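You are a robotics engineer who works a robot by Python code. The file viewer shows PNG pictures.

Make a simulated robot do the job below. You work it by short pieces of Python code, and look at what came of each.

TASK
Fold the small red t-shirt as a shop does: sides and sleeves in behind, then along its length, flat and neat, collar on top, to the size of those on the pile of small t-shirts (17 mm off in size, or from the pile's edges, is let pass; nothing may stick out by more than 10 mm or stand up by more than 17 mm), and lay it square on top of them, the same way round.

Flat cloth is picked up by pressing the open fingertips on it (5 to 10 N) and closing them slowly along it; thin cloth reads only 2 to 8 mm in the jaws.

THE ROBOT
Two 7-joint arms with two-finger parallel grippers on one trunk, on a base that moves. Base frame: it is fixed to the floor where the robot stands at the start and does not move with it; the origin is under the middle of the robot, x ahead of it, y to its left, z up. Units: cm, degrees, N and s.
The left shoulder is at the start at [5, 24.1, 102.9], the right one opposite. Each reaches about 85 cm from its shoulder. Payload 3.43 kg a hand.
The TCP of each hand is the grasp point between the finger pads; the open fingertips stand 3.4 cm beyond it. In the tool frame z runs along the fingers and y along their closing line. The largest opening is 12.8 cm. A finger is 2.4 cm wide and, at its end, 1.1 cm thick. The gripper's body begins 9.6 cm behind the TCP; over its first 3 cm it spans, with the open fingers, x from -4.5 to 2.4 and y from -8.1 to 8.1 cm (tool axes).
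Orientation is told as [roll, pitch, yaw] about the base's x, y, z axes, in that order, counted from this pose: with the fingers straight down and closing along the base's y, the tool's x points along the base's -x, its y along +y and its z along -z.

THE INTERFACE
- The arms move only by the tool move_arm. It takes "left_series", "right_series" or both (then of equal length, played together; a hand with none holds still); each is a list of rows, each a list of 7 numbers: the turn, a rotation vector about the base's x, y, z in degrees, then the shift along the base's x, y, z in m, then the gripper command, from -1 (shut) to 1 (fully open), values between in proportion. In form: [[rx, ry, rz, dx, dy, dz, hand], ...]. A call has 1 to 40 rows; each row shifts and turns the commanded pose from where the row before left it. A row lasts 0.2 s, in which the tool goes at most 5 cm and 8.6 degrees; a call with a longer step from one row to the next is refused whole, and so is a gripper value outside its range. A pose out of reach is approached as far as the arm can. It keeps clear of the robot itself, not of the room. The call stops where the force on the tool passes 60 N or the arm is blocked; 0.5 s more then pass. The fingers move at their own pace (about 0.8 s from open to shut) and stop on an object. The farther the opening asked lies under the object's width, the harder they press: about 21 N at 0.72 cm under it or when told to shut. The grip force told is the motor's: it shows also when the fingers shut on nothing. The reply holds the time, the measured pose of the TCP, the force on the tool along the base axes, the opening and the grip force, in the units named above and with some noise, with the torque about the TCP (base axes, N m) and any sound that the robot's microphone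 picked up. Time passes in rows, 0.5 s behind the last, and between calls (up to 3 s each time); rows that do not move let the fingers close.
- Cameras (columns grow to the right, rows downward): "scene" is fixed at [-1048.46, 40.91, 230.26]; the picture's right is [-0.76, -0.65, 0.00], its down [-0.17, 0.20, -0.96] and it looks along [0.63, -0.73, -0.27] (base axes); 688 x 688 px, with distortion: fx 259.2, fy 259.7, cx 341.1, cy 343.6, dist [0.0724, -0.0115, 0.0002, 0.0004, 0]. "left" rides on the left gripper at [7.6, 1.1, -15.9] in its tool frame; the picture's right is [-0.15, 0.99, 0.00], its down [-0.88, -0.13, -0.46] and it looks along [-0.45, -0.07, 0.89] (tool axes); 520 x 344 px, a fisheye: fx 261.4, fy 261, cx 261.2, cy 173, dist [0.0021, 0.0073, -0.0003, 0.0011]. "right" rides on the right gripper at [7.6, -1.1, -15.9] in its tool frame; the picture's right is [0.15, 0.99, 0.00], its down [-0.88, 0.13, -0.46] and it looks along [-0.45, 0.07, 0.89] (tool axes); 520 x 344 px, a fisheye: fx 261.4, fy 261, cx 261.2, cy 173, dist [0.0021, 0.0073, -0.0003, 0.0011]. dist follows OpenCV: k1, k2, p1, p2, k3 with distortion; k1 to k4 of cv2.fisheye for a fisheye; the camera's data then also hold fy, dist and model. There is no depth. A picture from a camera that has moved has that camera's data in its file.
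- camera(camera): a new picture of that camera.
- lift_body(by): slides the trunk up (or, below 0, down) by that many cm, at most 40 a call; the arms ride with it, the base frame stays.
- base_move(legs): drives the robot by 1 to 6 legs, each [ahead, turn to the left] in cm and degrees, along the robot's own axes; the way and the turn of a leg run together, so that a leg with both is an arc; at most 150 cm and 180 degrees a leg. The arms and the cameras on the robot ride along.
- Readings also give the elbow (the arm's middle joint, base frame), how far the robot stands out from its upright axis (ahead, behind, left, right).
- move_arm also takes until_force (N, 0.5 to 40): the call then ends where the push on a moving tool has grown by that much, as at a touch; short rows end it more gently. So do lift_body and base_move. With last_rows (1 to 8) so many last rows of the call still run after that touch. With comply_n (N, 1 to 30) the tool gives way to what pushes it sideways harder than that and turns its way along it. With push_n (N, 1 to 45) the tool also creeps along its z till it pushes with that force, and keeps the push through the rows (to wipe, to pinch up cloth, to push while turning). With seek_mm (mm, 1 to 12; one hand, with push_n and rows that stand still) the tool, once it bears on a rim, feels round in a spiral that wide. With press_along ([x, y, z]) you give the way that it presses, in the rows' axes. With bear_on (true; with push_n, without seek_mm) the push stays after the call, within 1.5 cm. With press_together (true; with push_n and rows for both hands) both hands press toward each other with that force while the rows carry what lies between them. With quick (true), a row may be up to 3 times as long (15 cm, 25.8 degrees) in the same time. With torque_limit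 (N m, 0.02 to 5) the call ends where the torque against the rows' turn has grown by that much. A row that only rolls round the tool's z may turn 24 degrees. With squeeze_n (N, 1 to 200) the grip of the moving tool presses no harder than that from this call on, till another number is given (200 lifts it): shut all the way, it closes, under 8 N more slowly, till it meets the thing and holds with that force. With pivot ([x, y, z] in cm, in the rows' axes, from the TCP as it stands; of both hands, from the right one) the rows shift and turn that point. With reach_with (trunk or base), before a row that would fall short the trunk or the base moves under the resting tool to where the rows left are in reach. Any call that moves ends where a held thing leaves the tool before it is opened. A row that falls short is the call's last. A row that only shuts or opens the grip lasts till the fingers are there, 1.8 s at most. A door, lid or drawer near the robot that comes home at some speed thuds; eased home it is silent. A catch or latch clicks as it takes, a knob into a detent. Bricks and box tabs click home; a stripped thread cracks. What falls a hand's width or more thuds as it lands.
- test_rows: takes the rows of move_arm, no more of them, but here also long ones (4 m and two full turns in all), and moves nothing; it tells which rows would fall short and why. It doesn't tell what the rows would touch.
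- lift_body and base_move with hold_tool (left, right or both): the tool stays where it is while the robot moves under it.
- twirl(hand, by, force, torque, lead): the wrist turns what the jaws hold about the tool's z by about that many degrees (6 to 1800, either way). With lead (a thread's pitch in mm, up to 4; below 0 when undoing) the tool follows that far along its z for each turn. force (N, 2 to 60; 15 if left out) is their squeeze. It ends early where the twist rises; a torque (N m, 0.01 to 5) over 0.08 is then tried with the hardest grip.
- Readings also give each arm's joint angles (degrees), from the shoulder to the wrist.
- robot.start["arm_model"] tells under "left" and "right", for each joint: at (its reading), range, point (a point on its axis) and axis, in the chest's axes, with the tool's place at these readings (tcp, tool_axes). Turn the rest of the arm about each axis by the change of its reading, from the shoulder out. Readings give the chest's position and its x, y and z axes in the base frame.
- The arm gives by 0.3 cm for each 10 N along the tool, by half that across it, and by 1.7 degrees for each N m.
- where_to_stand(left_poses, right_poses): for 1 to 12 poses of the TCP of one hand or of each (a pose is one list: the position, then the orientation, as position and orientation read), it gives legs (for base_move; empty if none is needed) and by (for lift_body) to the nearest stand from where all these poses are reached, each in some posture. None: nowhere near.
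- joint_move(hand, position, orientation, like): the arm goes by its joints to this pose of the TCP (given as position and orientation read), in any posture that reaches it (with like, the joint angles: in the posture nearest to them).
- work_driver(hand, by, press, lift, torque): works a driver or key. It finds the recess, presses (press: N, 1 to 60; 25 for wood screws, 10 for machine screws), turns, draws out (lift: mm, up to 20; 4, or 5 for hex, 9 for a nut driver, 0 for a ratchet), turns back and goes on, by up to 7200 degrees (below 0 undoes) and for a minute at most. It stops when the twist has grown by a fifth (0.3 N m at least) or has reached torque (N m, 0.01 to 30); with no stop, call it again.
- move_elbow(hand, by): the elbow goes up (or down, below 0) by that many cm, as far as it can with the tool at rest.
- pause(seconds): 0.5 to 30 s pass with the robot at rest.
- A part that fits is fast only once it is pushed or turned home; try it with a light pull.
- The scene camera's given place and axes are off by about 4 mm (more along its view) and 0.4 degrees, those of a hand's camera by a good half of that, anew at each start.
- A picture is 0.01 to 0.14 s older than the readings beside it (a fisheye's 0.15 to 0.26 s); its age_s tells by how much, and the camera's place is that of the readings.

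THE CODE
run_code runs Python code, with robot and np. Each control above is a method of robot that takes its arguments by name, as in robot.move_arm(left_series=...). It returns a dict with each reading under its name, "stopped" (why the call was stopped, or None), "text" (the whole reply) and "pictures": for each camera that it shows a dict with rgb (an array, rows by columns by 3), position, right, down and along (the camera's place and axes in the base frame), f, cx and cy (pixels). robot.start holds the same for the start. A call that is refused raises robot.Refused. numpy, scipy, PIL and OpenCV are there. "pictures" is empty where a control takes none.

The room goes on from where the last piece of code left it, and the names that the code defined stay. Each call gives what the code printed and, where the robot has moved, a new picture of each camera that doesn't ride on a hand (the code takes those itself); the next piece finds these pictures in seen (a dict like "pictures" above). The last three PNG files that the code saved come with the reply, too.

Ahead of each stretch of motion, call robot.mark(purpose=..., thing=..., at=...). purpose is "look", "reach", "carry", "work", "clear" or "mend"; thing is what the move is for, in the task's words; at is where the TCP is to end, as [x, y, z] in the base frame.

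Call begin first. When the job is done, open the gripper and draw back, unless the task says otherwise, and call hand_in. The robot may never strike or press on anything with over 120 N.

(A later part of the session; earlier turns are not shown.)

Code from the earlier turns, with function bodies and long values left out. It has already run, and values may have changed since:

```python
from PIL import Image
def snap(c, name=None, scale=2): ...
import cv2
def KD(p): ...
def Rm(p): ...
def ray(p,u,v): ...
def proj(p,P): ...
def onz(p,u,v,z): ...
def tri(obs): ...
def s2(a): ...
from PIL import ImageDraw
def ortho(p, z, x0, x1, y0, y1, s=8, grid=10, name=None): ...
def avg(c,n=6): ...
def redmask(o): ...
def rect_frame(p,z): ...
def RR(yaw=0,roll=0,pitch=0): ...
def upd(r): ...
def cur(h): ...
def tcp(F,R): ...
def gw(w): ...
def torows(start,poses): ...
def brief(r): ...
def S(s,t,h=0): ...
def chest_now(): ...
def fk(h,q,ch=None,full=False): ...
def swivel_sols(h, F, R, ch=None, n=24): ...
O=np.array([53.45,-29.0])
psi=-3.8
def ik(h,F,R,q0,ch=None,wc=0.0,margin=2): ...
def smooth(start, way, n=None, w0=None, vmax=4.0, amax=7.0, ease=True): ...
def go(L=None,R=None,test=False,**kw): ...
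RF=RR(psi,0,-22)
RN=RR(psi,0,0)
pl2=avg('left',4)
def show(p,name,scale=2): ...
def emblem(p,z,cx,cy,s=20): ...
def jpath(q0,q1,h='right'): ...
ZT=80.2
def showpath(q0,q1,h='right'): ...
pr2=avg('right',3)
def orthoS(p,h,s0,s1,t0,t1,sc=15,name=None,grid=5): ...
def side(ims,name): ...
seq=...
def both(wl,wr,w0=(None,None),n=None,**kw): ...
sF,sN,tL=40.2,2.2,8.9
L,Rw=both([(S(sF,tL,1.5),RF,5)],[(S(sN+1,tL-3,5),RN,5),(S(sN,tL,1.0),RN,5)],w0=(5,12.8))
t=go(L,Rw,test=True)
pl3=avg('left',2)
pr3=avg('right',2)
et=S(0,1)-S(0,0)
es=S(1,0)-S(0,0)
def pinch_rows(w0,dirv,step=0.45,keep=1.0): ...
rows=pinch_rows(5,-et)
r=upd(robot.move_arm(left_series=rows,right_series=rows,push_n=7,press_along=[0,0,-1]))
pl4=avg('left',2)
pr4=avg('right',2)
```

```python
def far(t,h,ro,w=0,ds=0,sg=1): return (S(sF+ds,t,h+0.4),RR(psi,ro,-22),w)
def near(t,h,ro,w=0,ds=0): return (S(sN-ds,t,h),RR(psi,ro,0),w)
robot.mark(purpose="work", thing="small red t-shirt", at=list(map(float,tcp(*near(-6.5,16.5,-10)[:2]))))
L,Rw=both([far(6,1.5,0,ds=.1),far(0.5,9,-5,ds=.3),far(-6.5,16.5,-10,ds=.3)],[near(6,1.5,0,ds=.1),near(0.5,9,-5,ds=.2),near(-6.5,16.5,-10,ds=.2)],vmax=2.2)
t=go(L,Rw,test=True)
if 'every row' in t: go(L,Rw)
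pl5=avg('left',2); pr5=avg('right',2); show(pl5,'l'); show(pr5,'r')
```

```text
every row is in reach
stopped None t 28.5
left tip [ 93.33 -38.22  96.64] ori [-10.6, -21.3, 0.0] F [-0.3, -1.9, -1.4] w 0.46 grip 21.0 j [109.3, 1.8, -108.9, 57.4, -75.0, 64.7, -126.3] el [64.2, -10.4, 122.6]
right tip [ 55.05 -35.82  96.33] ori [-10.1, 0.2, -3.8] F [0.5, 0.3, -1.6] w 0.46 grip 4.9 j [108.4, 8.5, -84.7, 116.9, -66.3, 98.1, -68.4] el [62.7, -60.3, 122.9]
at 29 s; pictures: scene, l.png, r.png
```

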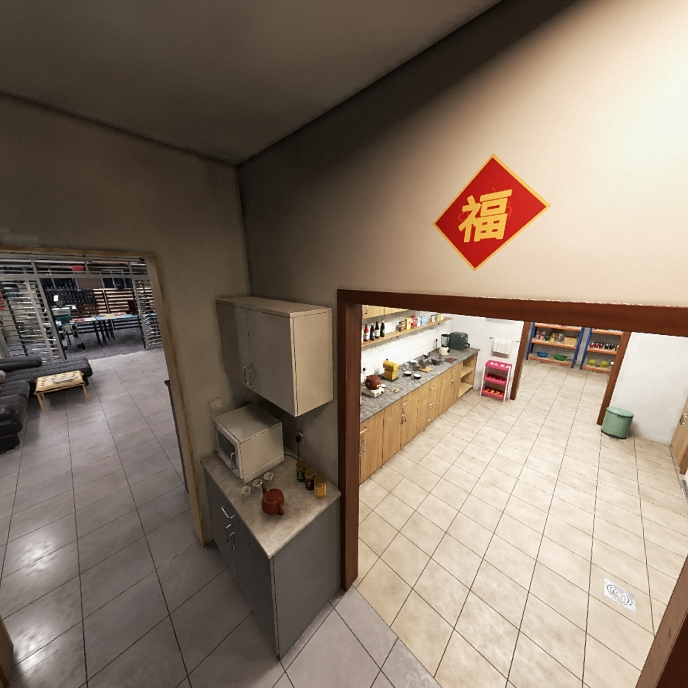

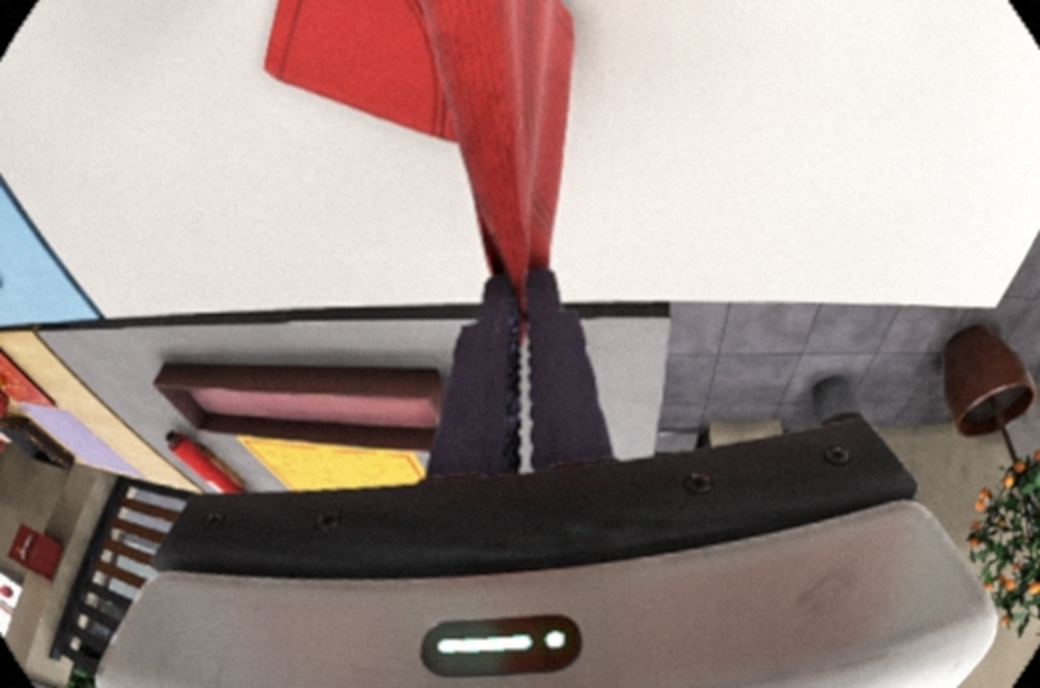

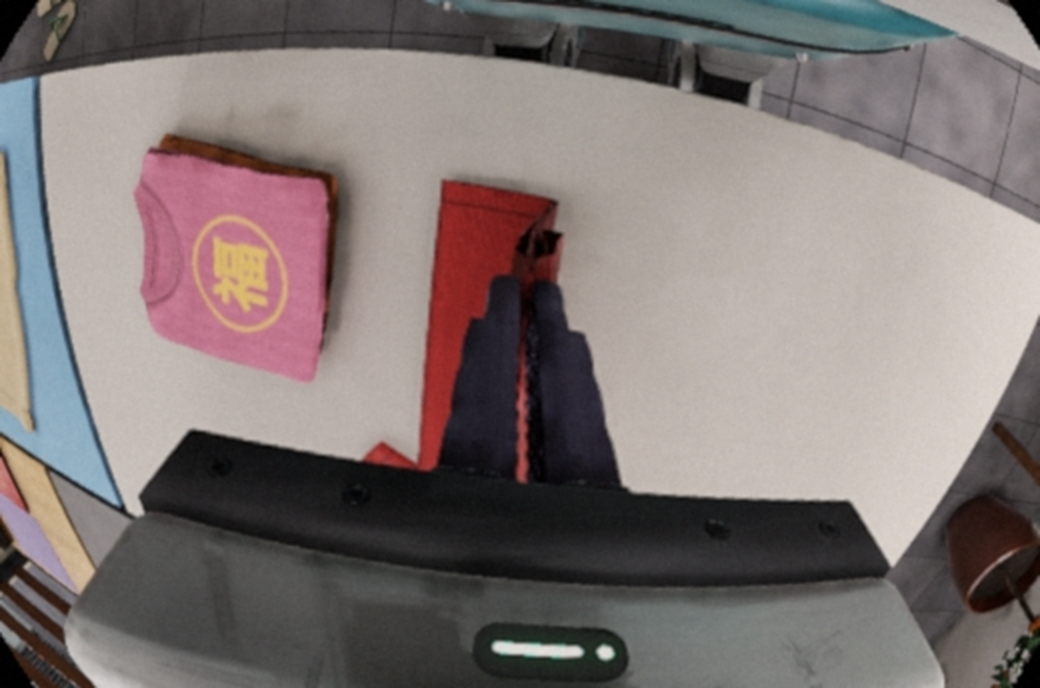

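```python
def crop(p,u0,u1,v0,v1,k=6,gain=1.0):
    a=np.clip(p['rgb'][v0:v1,u0:u1].astype(float)*gain,0,255).astype(np.uint8)
    return Image.fromarray(a).resize(((u1-u0)*k,(v1-v0)*k),Image.LANCZOS)
pl5=avg('left',6); pr5=avg('right',6)
side([crop(pl5,190,310,0,170,5),crop(pr5,200,320,70,240,5,1.5)],'z')
for P in (S(33.5,-6.5,2),S(33.5,-4,2),S(25,-6.5,7.5),S(25,-4,7.5)): print(((proj(pl5,P)-[190,0])*5).round())
for P in (S(0,-6.5,11),S(0,-5.5,11),S(0,-6.5,0),S(0,-6.5,16)): print(((proj(pr5,P)-[200,70])*5+[600,0]).round())
```

```text
[393.  65.]
[508.  57.]
[ 293. -314.]
[ 449. -333.]
[977. 204.]
[1028.  214.]
[1026.  124.]
[937. 269.]
at 29 s; pictures: z.png
```

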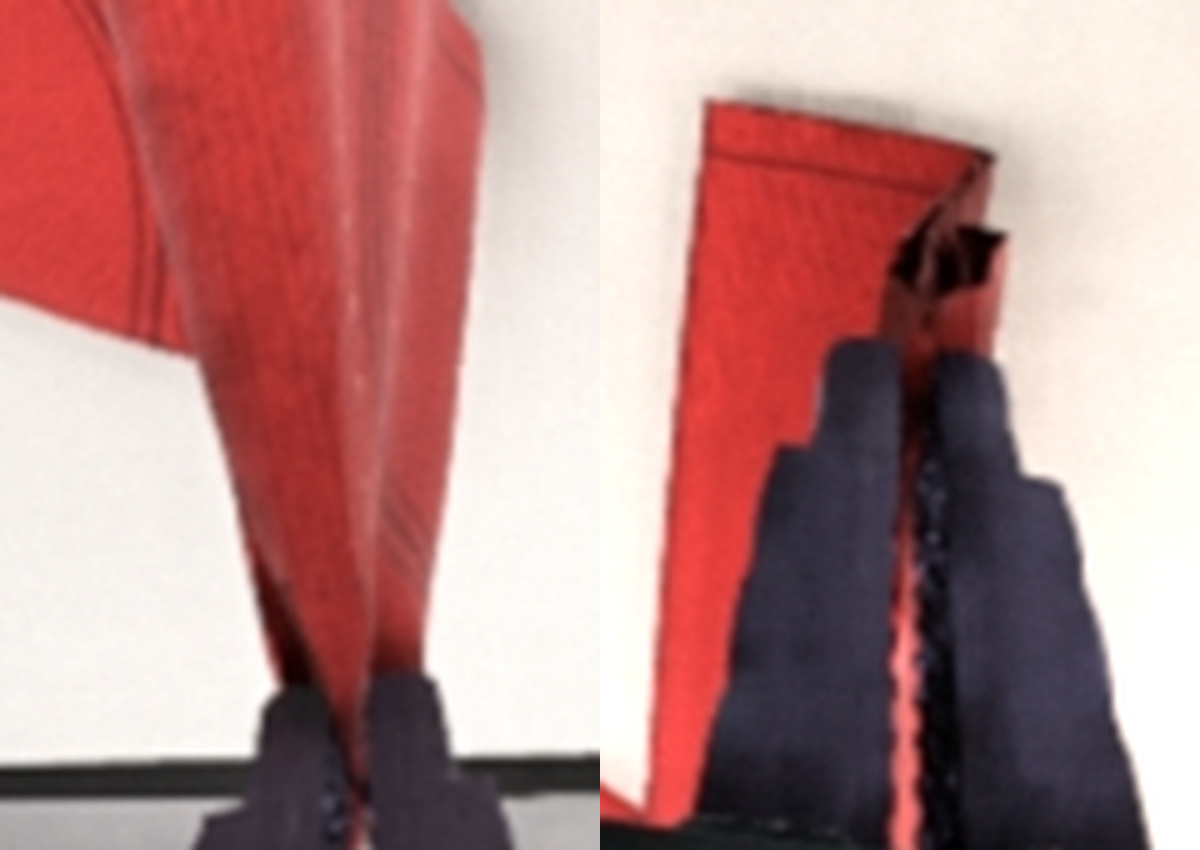

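```python
way=[(-8.3,15.0,-15,-15),(-5.5,12.8,-18,-15),(1.6,5.7,-22,-15),(5.5,2.6,-25,-11),(8.7,1.1,-25,-6)]
robot.mark(purpose="work", thing="small red t-shirt", at=list(map(float,tcp(*near(8.7,1.1,-6)[:2]))))
L,Rw=both([far(t,h,a,ds=.3) for t,h,a,b in way],[near(t,h,b,ds=.2) for t,h,a,b in way],vmax=1.6)
t=go(L,Rw,test=True)
if 'every row' in t: go(L,Rw)
pl6=avg('left',3); pr6=avg('right',3); show(pl6,'l'); show(pr6,'r')
```

```text
every row is in reach
stopped None t 34.0
left tip [ 94.39 -23.04  81.71] ori [-26.8, -19.6, 6.0] F [0.3, -2.5, -0.9] w 0.46 grip 21.4 j [91.2, 32.7, -108.7, 73.7, -76.3, 40.8, -141.7] el [62.2, 5.7, 113.0]
right tip [ 55.98 -20.44  81.36] ori [-6.0, 0.0, -3.9] F [0.2, -0.7, 0.2] w 0.46 grip 4.8 j [93.2, -17.8, -100.9, 90.9, -85.0, 83.7, -69.8] el [62.6, -46.3, 114.3]
at 34 s; pictures: scene, l.png, r.png
```

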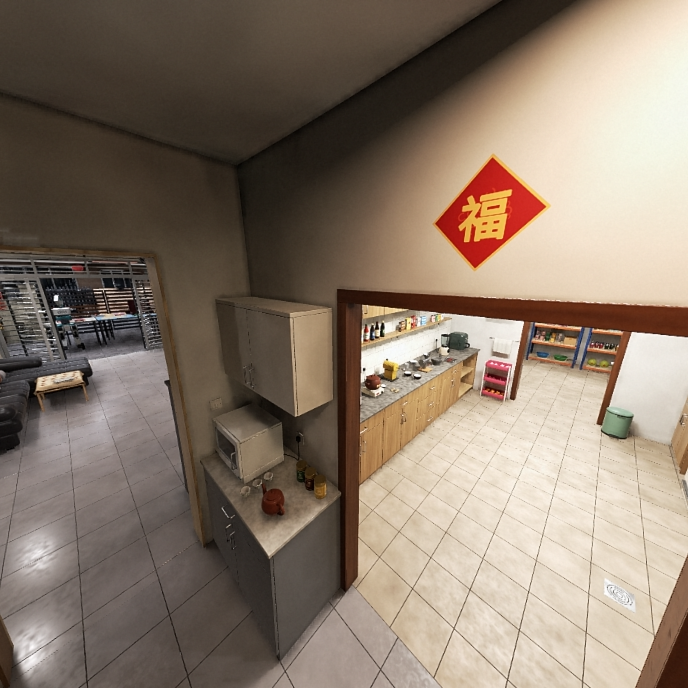

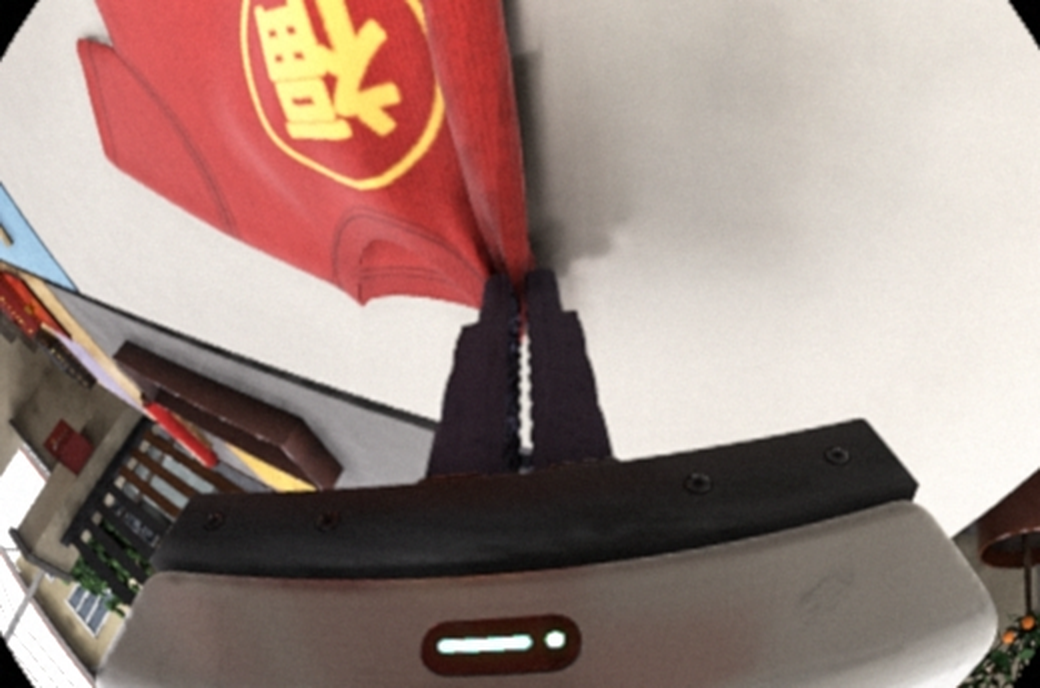

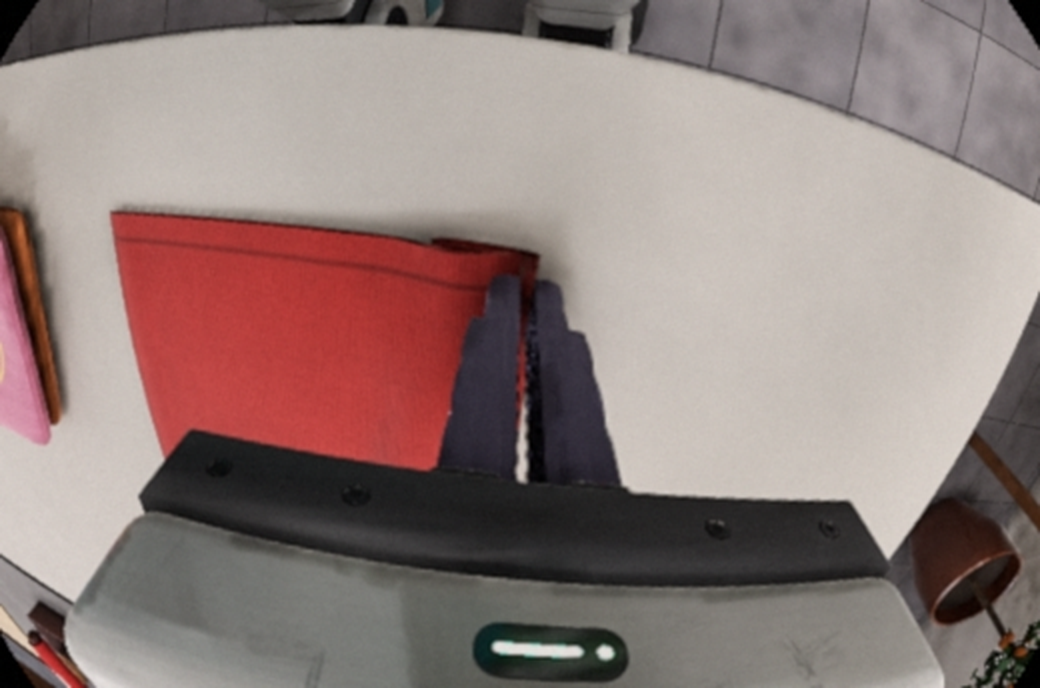

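```python
side([orthoS(pl6,0.3,22,50,-28,16,sc=16),orthoS(pr6,0.3,-5,23,-20,16,sc=16)],'o')
crop(pl6,60,290,0,170,5,1.1).save('z.png')
```

```text
at 34 s; pictures: o.png, z.png
```

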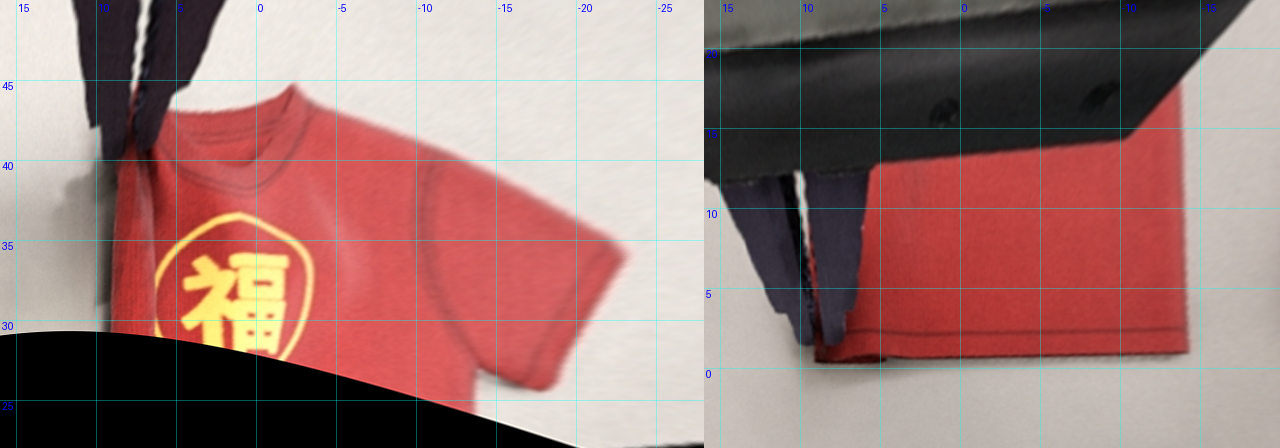

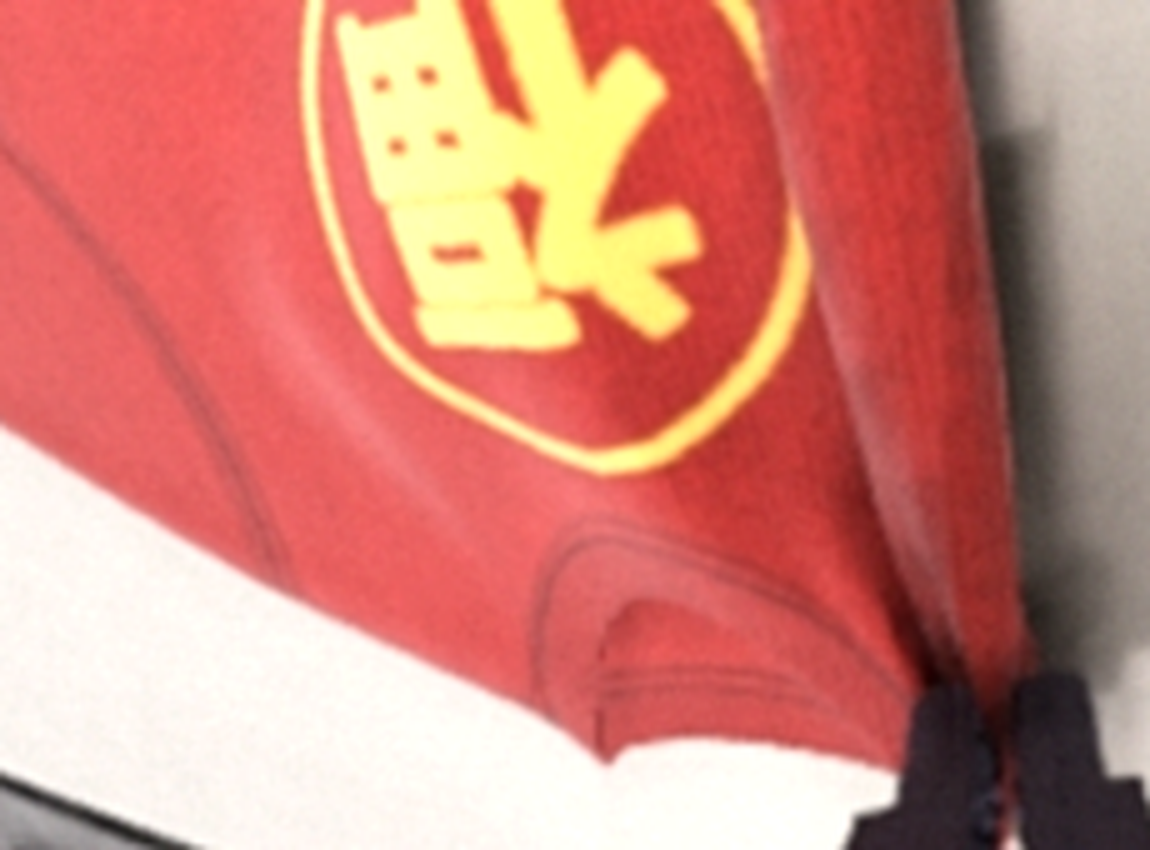

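```python
robot.mark(purpose="clear", thing="small red t-shirt", at=[62,-38,101])
L=[far(8.7,1.2,-25,1.6,.3),far(8.9,1.25,-25,1.6,.3),far(9.4,1.3,-24,2.4,.3),far(10.1,1.4,-23,2.8,.3),far(10.9,1.5,-22,2.8,.3),far(11.7,1.9,-20,2.8,.3),far(12.2,3.0,-18,2.8,.3),far(12.4,5,-15,2.8,.3)]
Rw=[near(8.7,1.1,-6,1.6,.2),near(8.9,1.1,-6,1.6,.2),near(9.4,1.1,-5,2.4,.2),near(10.1,1.15,-3,2.8,.2),near(10.9,1.3,-1,2.8,.2),near(11.7,1.7,1,2.8,.2),near(12.2,2.9,3,2.8,.2),near(12.2,5,3,2.8,.2)]
n=12
L+=smooth(L[-1][:2],[(S(34,12.5,14),RR(psi,-8,-14),4),(S(26,11,20),RR(psi,-5,-8),5)],n=n,w0=2.8)
Rw+=smooth(Rw[-1][:2],[(S(4,5,13),RR(psi,3,0),4),(S(13,-11,19),RR(psi,5,-5),5)],n=n,w0=2.8)
t=go(L,Rw,test=True)
if 'every row' in t: go(L,Rw)
pl7=avg('left',4); pr7=avg('right',4); show(pl7,'l'); show(pr7,'r')
side([orthoS(pl7,0.3,-3,48,-26,16,sc=15),orthoS(pr7,0.3,-3,48,-26,16,sc=15)],'o')
```

```text
every row is in reach
stopped None t 38.9
left tip [ 80.21 -19.73 100.23] ori [-5.2, -8.3, -3.4] F [1.7, -1.4, 0.2] w 4.86 grip 0.1 j [122.7, 34.3, -110.0, 93.2, -66.9, 79.2, -128.2] el [57.9, 6.6, 126.7]
right tip [ 65.78 -40.87  99.17] ori [5.0, -4.8, -4.2] F [-1.3, 0.3, 0.2] w 5.1 grip 0.1 j [103.4, 31.6, -78.7, 116.6, -76.1, 95.9, -90.3] el [59.7, -72.2, 119.7]
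at 39 s; pictures: scene, l.png, r.png, o.png
```

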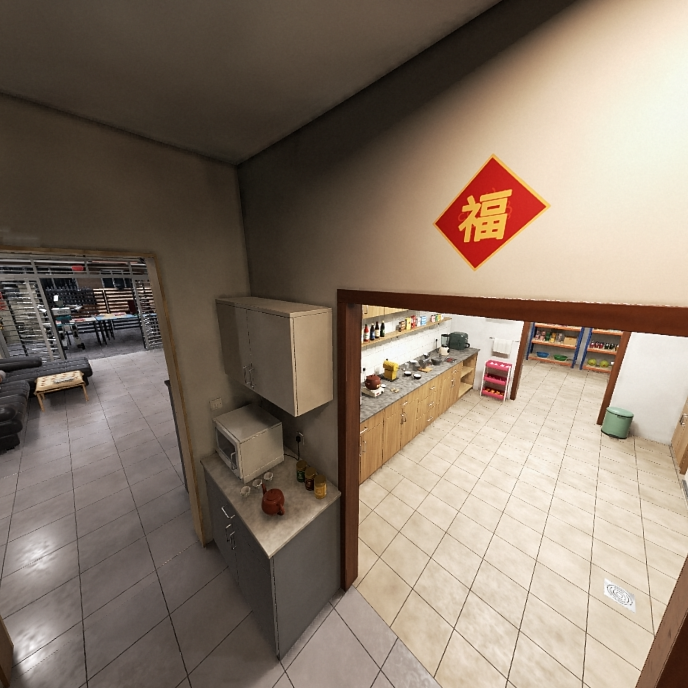

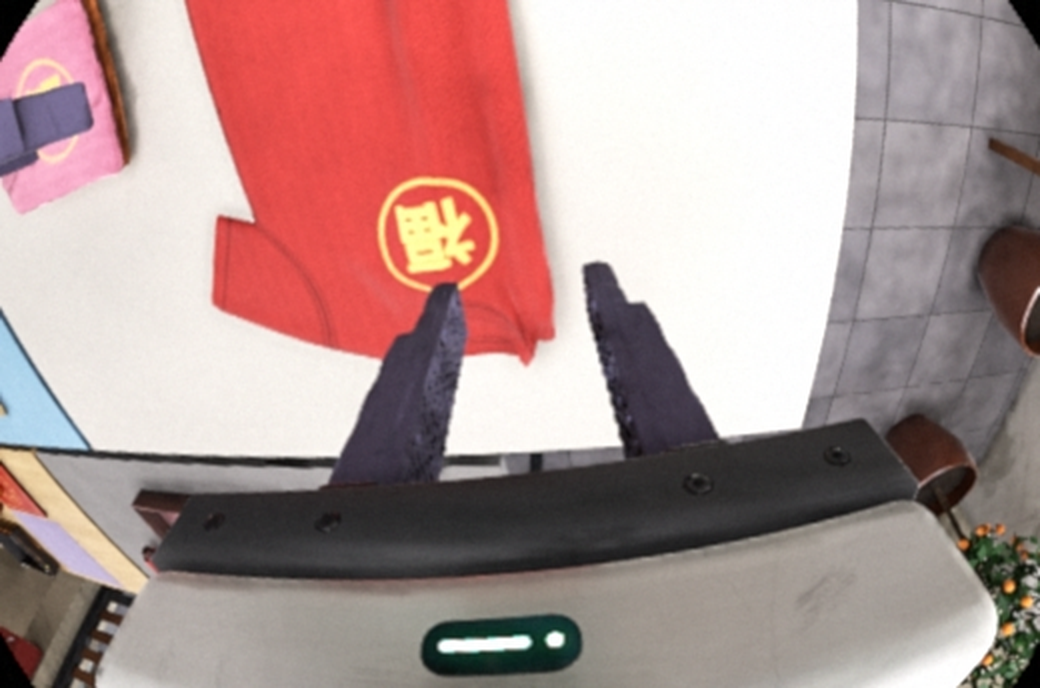

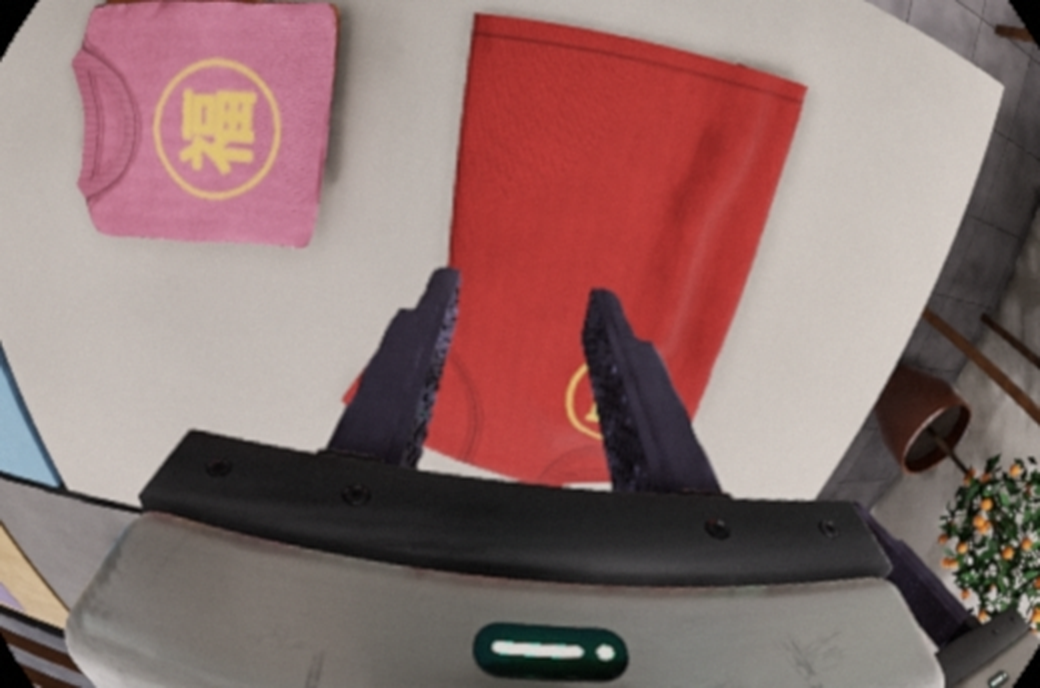

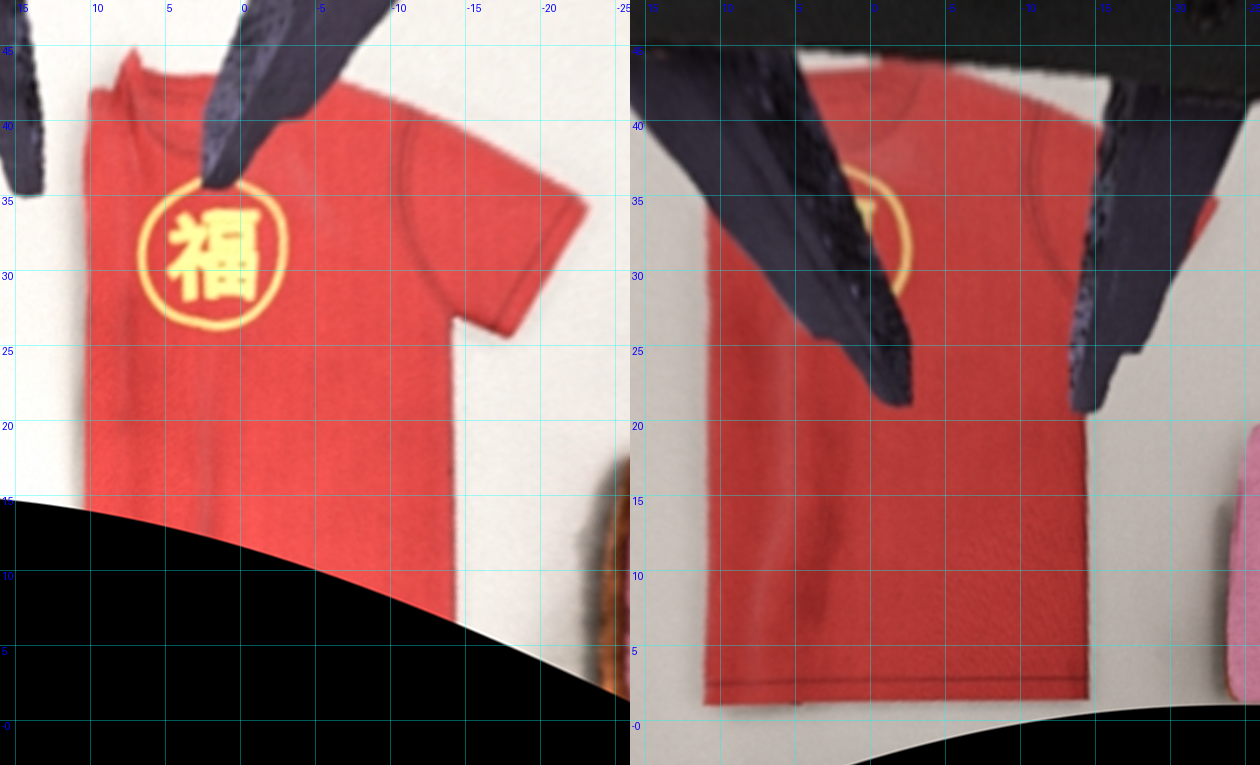

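```python
sF,sN,tR=40.2,3.0,-7.4
def far(t,h,ro,w=0,ds=0): return (S(sF+ds,t+0.1,h+0.5),RR(psi,ro,-30),w)
def near(t,h,ro,w=0,ds=0): return (S(sN-ds,t-0.1,h),RR(psi,ro,0),w)
L,Rw=both([(S(14,10,15),RR(psi,-3,-3),5),(S(5,1,8),RR(psi,0,0),5),near(tR,1.0,0,5)],[(S(26,-13,15),RR(psi,3,-18),5),(S(37,-9.5,7),RR(psi,0,-28),5),far(tR,1.0,0,5)])
up=[(-4.9,1.5,0,0),(-3.3,4,3,2),(-0.6,7.5,8,5),(2.5,11,13,8),(6.5,14,18,12),(11.3,15.0,20,15)]
down=[(9.0,13.0,20,15),(2.1,5.8,23,18),(-2.0,2.8,25,20),(-5.4,1.3,25,20),(-8.5,2,20,12),(-9,5,15,8)]
t=go(L+[near(t,h,b) for t,h,a,b in up+down],Rw+[far(t,h,a) for t,h,a,b in up+down],test=True); print(len(L))
if 'every row' in t:
    robot.mark(purpose="reach", thing="small red t-shirt", at=list(map(float,tcp(*near(tR,0,0)[:2]))))
    go(L,Rw)
    pl8=avg('left',3); pr8=avg('right',3); show(pl8,'l'); show(pr8,'r')
    side([orthoS(pr8,0.2,22,50,-26,16,sc=16),orthoS(pl8,0.2,-5,23,-20,16,sc=16)],'o')
```

```text
every row is in reach
15
stopped None t 42.3
left tip [ 55.94 -36.67  81.17] ori [0.0, 0.2, -3.9] F [0.1, 1.8, -1.6] w 4.86 grip 0.0 j [112.2, -1.5, -115.3, 116.6, -79.2, 57.8, -72.5] el [63.6, -12.1, 123.8]
right tip [ 92.96 -38.89  81.73] ori [0.2, -30.0, -3.9] F [-1.8, -1.9, 0.9] w 5.1 grip 0.0 j [85.1, 13.8, -97.4, 76.6, -121.7, 69.7, -106.6] el [63.8, -63.2, 110.1]
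at 42 s; pictures: scene, l.png, r.png, o.png
```

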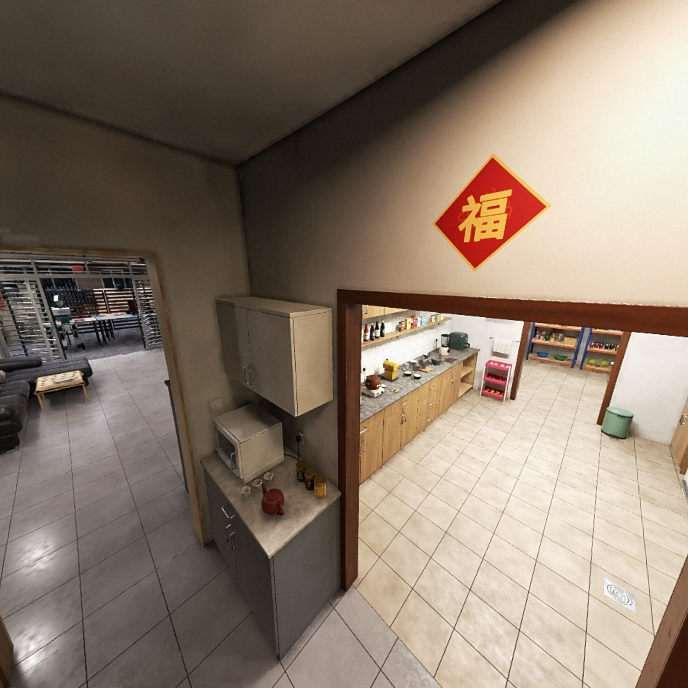

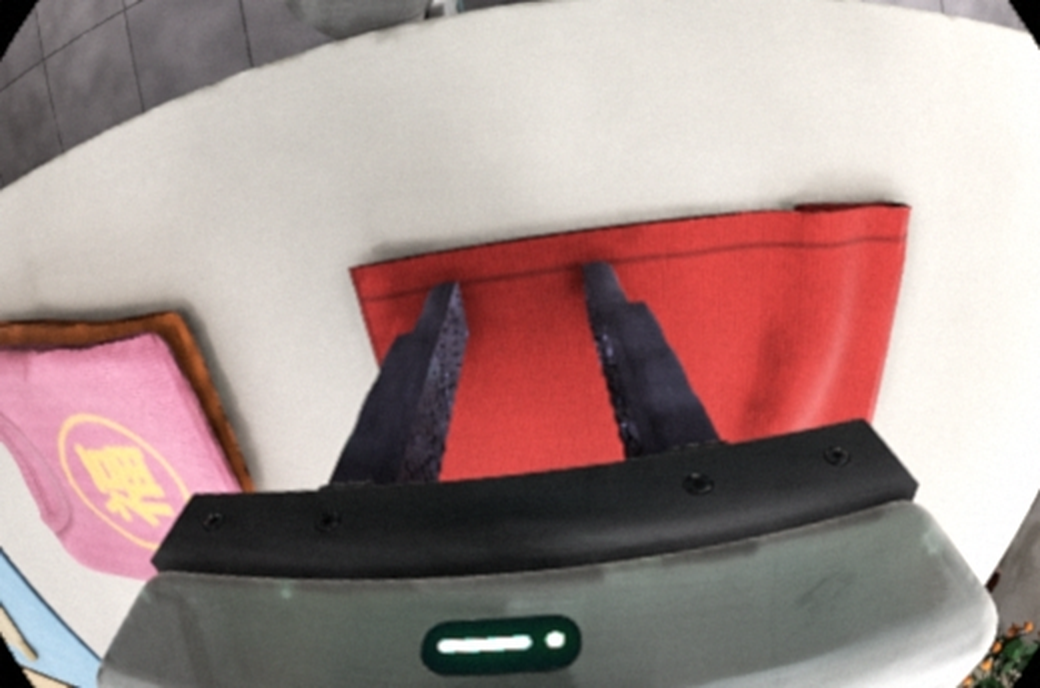

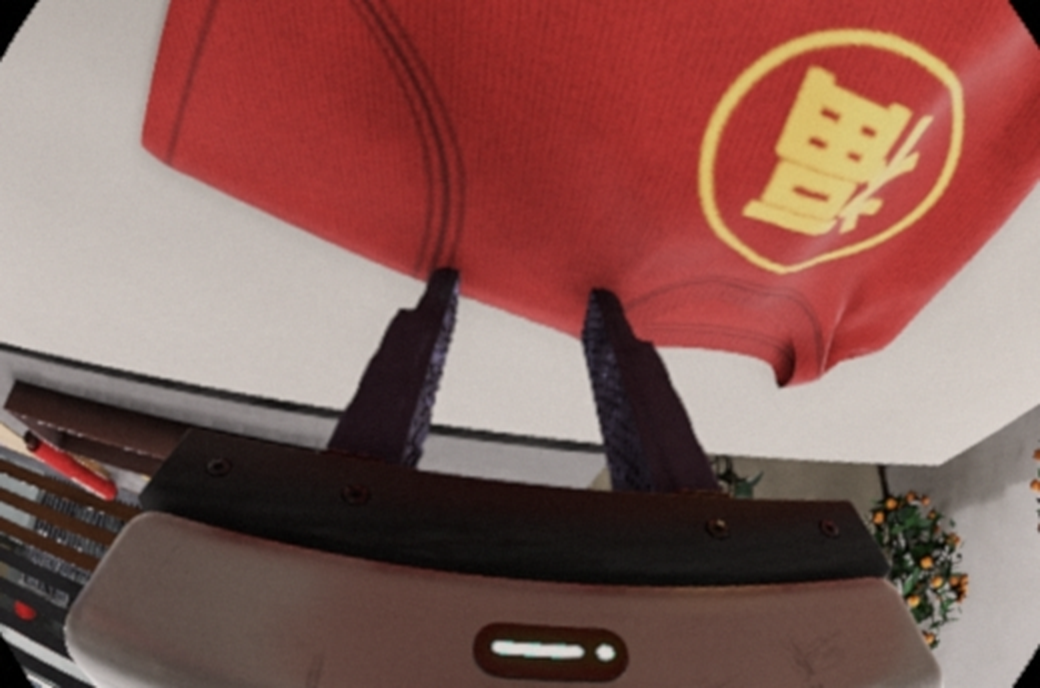

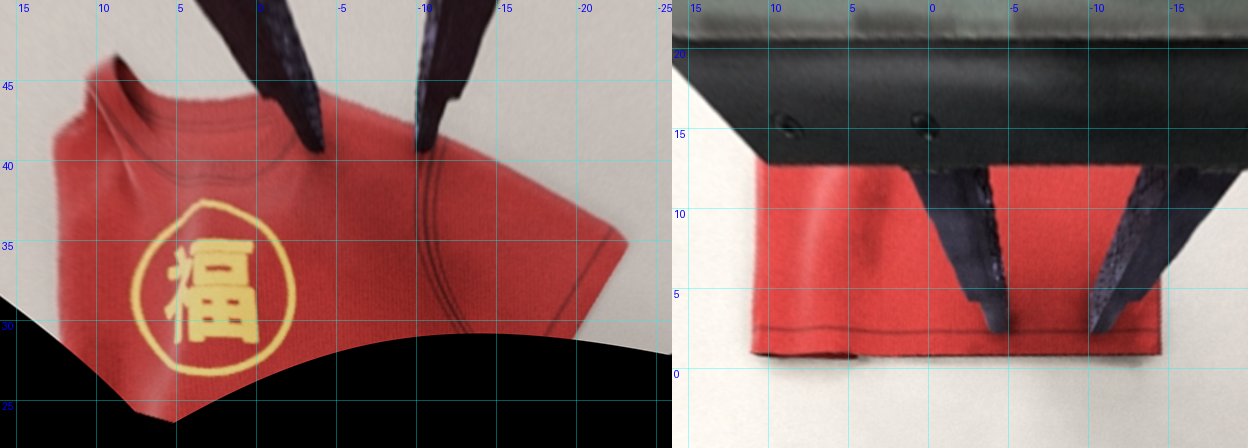

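```python
robot.mark(purpose="work", thing="small red t-shirt", at=list(map(float,tcp(*near(11.3,15,15)[:2]))))
z=[[0,0,0,0,0,0,gw(5)]]*8
rows=z+pinch_rows(5,et)
r=upd(robot.move_arm(left_series=rows,right_series=rows,push_n=7,press_along=[0,0,-1])); brief(r)
pl9=avg('left',2); pr9=avg('right',2); show(pl9,'l'); show(pr9,'r')
```

```text
stopped None t 46.5
left tip [ 56.09 -34.57  80.22] ori [-0.1, -0.1, -3.8] F [0.3, -1.8, 10.3] w 0.38 grip 20.8 j [111.9, 1.3, -117.8, 119.9, -82.5, 56.2, -71.5] el [63.8, -10.5, 123.6]
right tip [ 93.09 -36.67  80.85] ori [0.0, -30.4, -4.0] F [-2.1, -3.4, 7.0] w 0.57 grip 4.0 j [84.1, 9.6, -97.9, 72.8, -122.6, 69.4, -105.6] el [64.1, -61.0, 109.5]
at 47 s; pictures: scene, l.png, r.png
```

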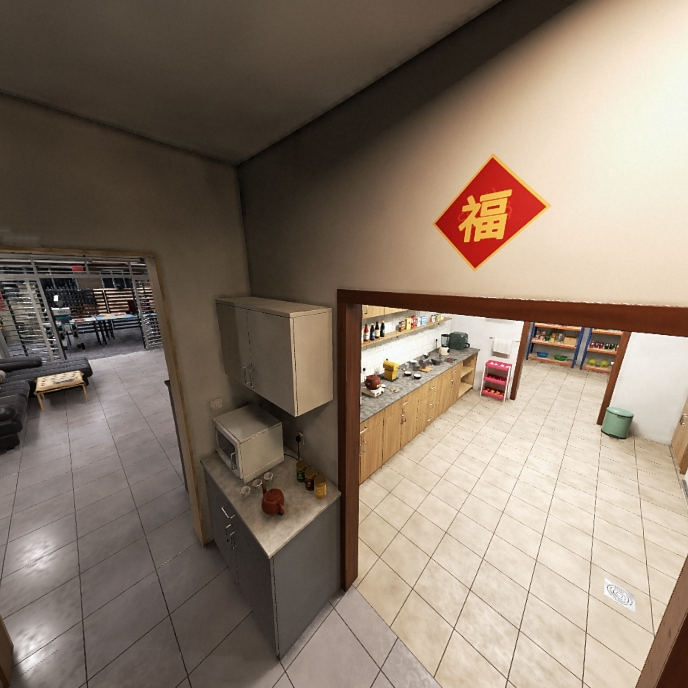

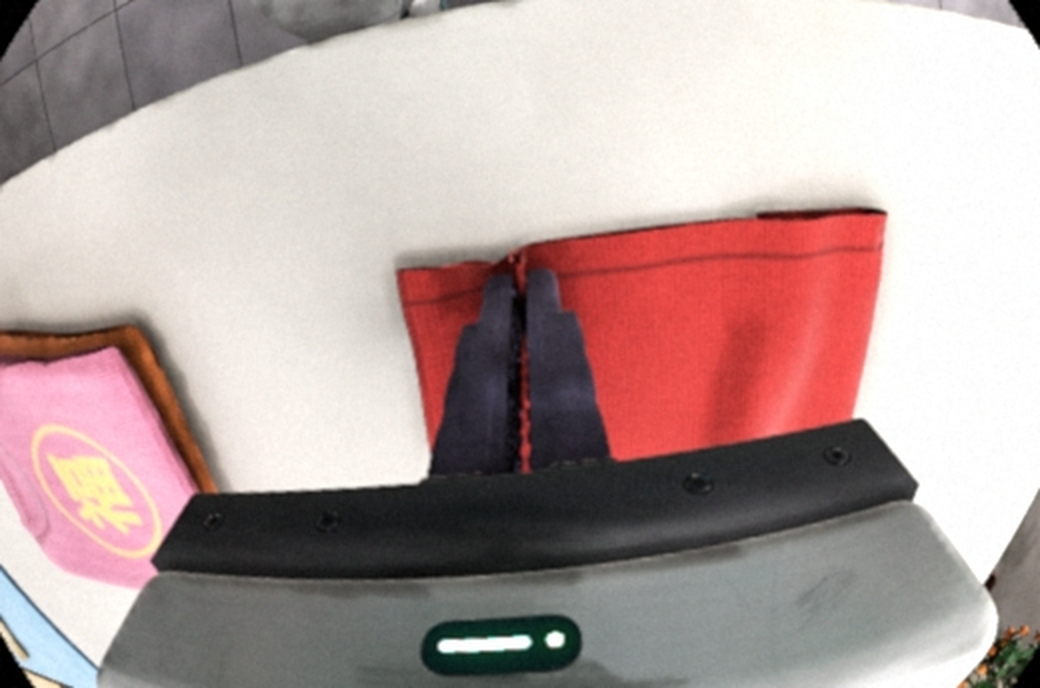

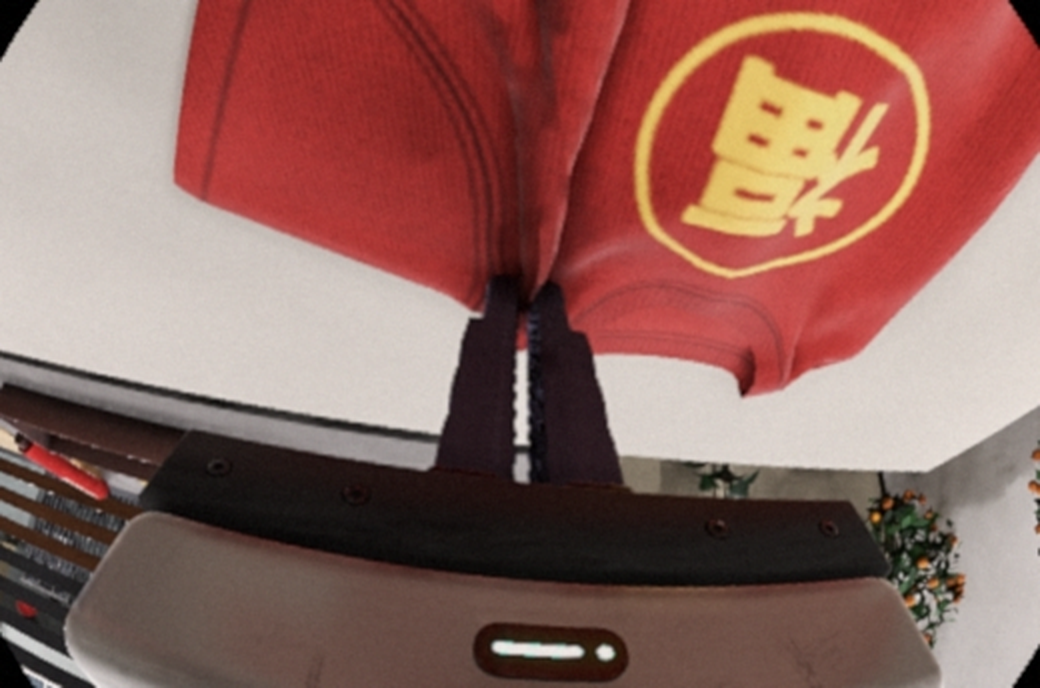

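```python
L,Rw=both([near(t,h,b,ds=.2*min(1,h/4)) for t,h,a,b in up],[far(t,h,a,ds=.3*min(1,h/4)) for t,h,a,b in up],vmax=2.0)
t=go(L,Rw,test=True)
if 'every row' in t: go(L,Rw)
pl10=avg('left',4); pr10=avg('right',4); show(pl10,'l'); show(pr10,'r')
side([crop(pr10,200,320,0,170,5,1.3),crop(pl10,200,320,50,220,5,1.1)],'z')
for P in (S(34,11.3,1.5),S(34,9.3,1.5),S(34,7.3,1.5)): print(((proj(pr10,P)-[200,0])*5).round())
for P in (S(1,11.2,10.5),S(1,10.2,10.5),S(1,10.7,0.5),S(1,4.5,0.3)): print(((proj(pl10,P)-[200,50])*5+[600,0]).round())
```

```text
every row is in reach
stopped None t 50.5
left tip [ 56.97 -17.84  94.82] ori [15.2, 0.2, -3.6] F [3.4, -1.5, -2.5] w 0.38 grip 20.7 j [130.8, 27.6, -109.7, 132.2, -60.8, 83.7, -89.6] el [56.9, 3.4, 131.0]
right tip [ 94.58 -20.26  95.42] ori [22.8, -27.8, -14.6] F [-1.0, -1.3, 0.5] w 0.51 grip 3.0 j [92.4, -6.2, -84.4, 55.5, -111.2, 66.3, -107.5] el [64.2, -52.4, 114.4]
[152.  18.]
[51. 22.]
[-51.  28.]
[827. 335.]
[774. 346.]
[729. 259.]
[491. 313.]
at 51 s; pictures: scene, l.png, r.png, z.png
```

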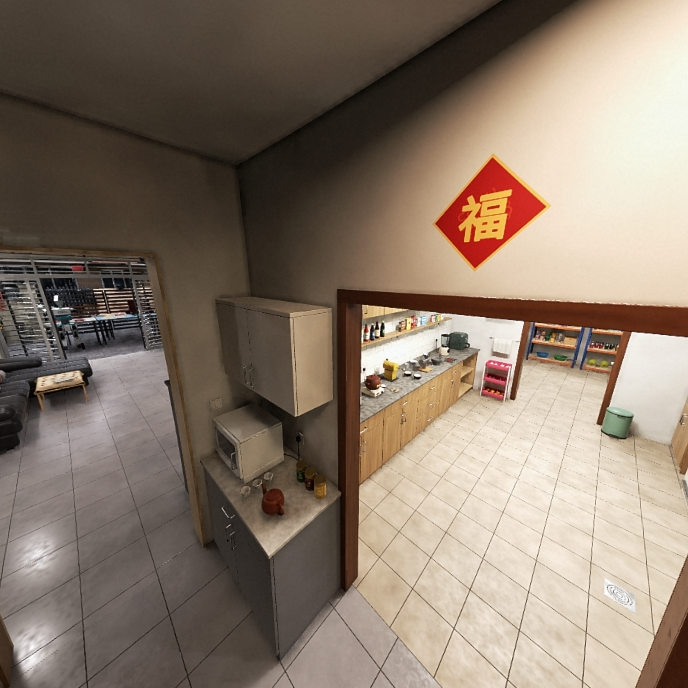

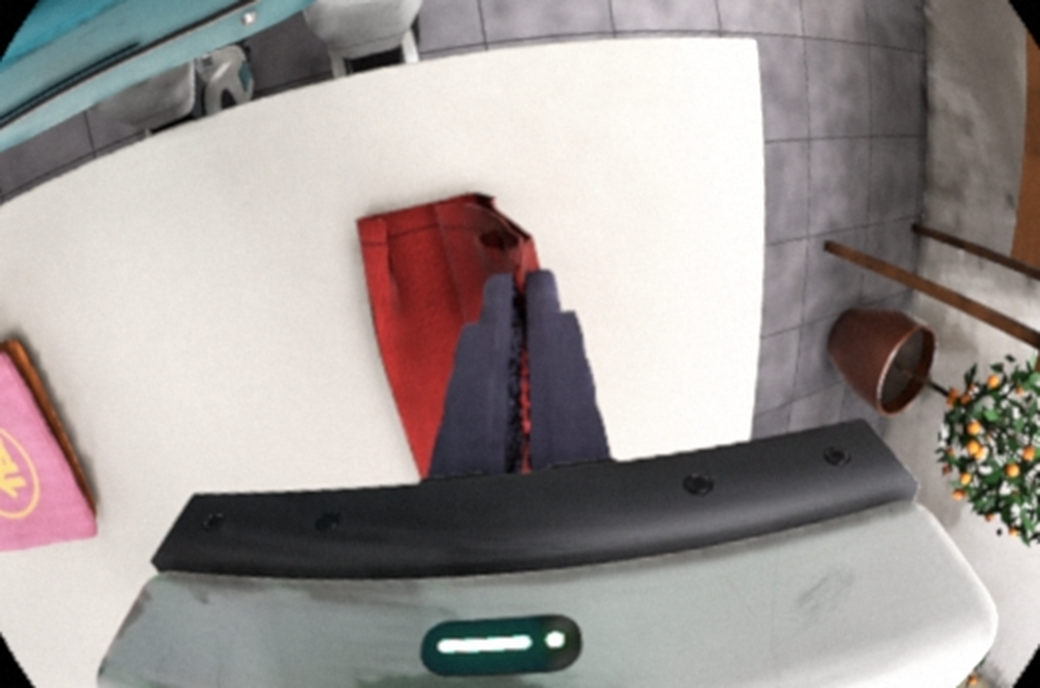

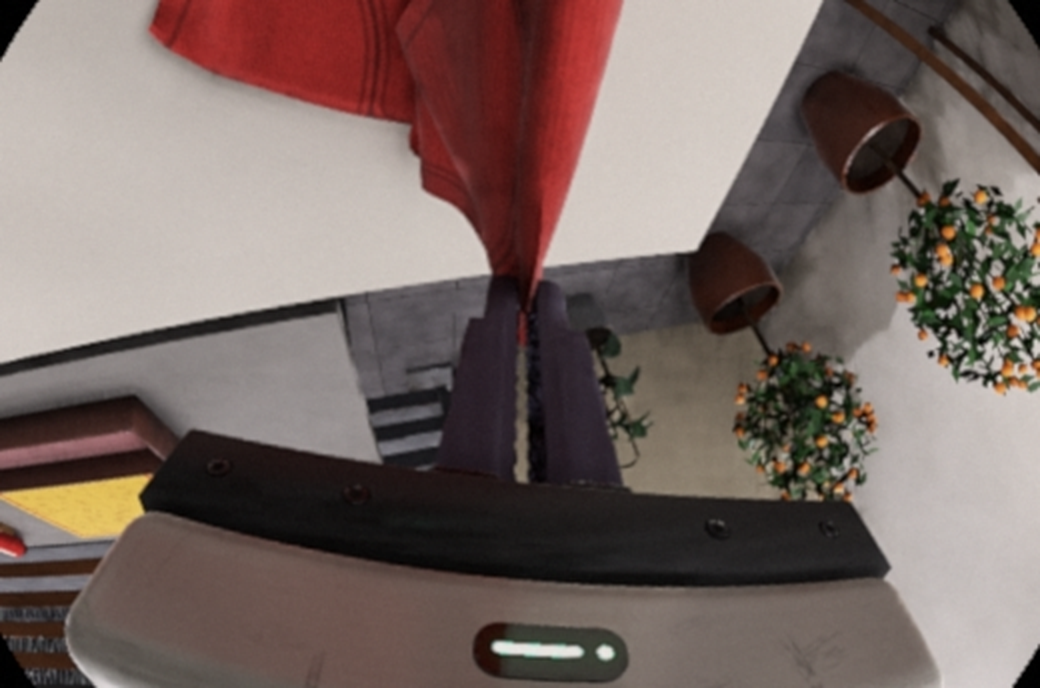

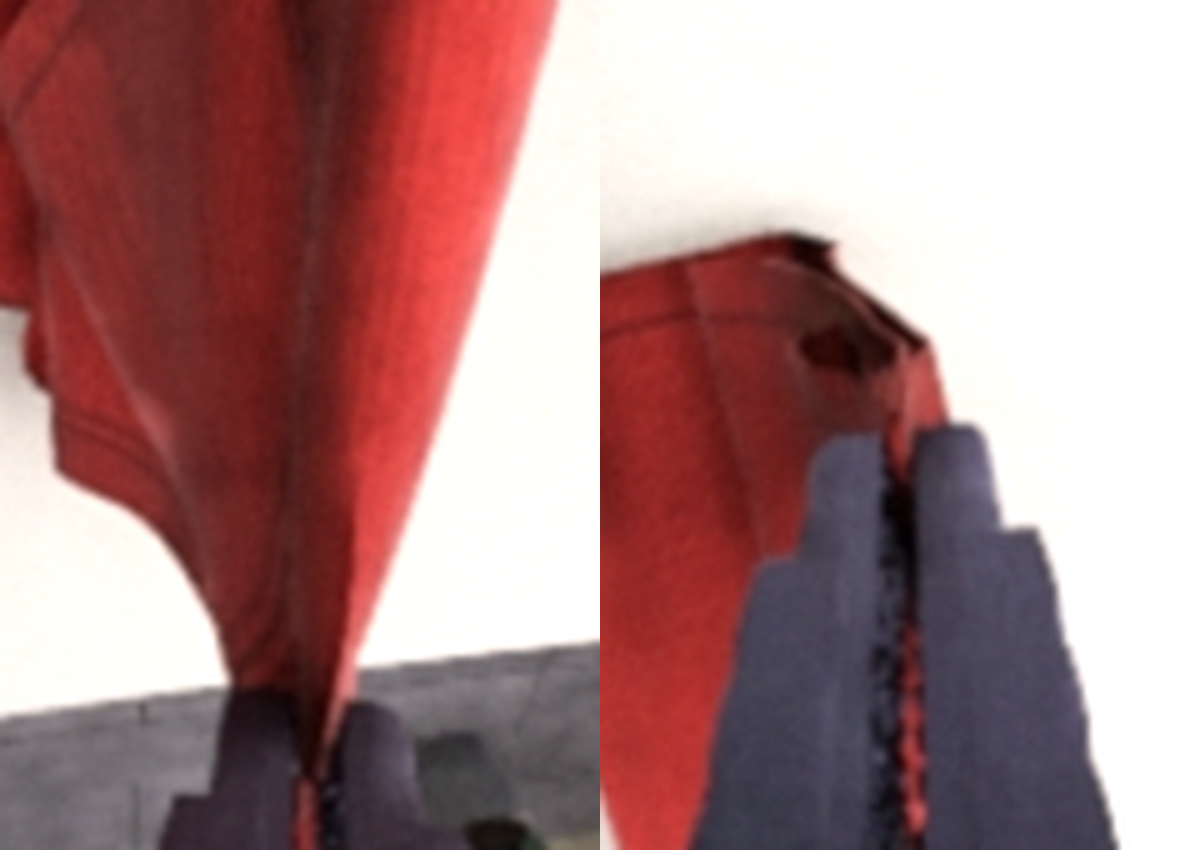

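```python
side([orthoS(pr10,0.4,25,50,-12,18,sc=20),orthoS(pl10,0.4,-5,20,-8,22,sc=20)],'o')
crop(pr10,60,330,0,160,4,1.4).save('z.png')
for h in (0.8,1.5,2.5,4):
    P=onz(pr10,199,19,ZT+h); d=P[:2]-O; print(h,round(d@es[:2],1),round(d@et[:2],1))
```

```text
0.8 35.9 8.3
1.5 35.6 8.2
2.5 35.1 8.1
4 34.5 8.0
at 51 s; pictures: o.png, z.png
```

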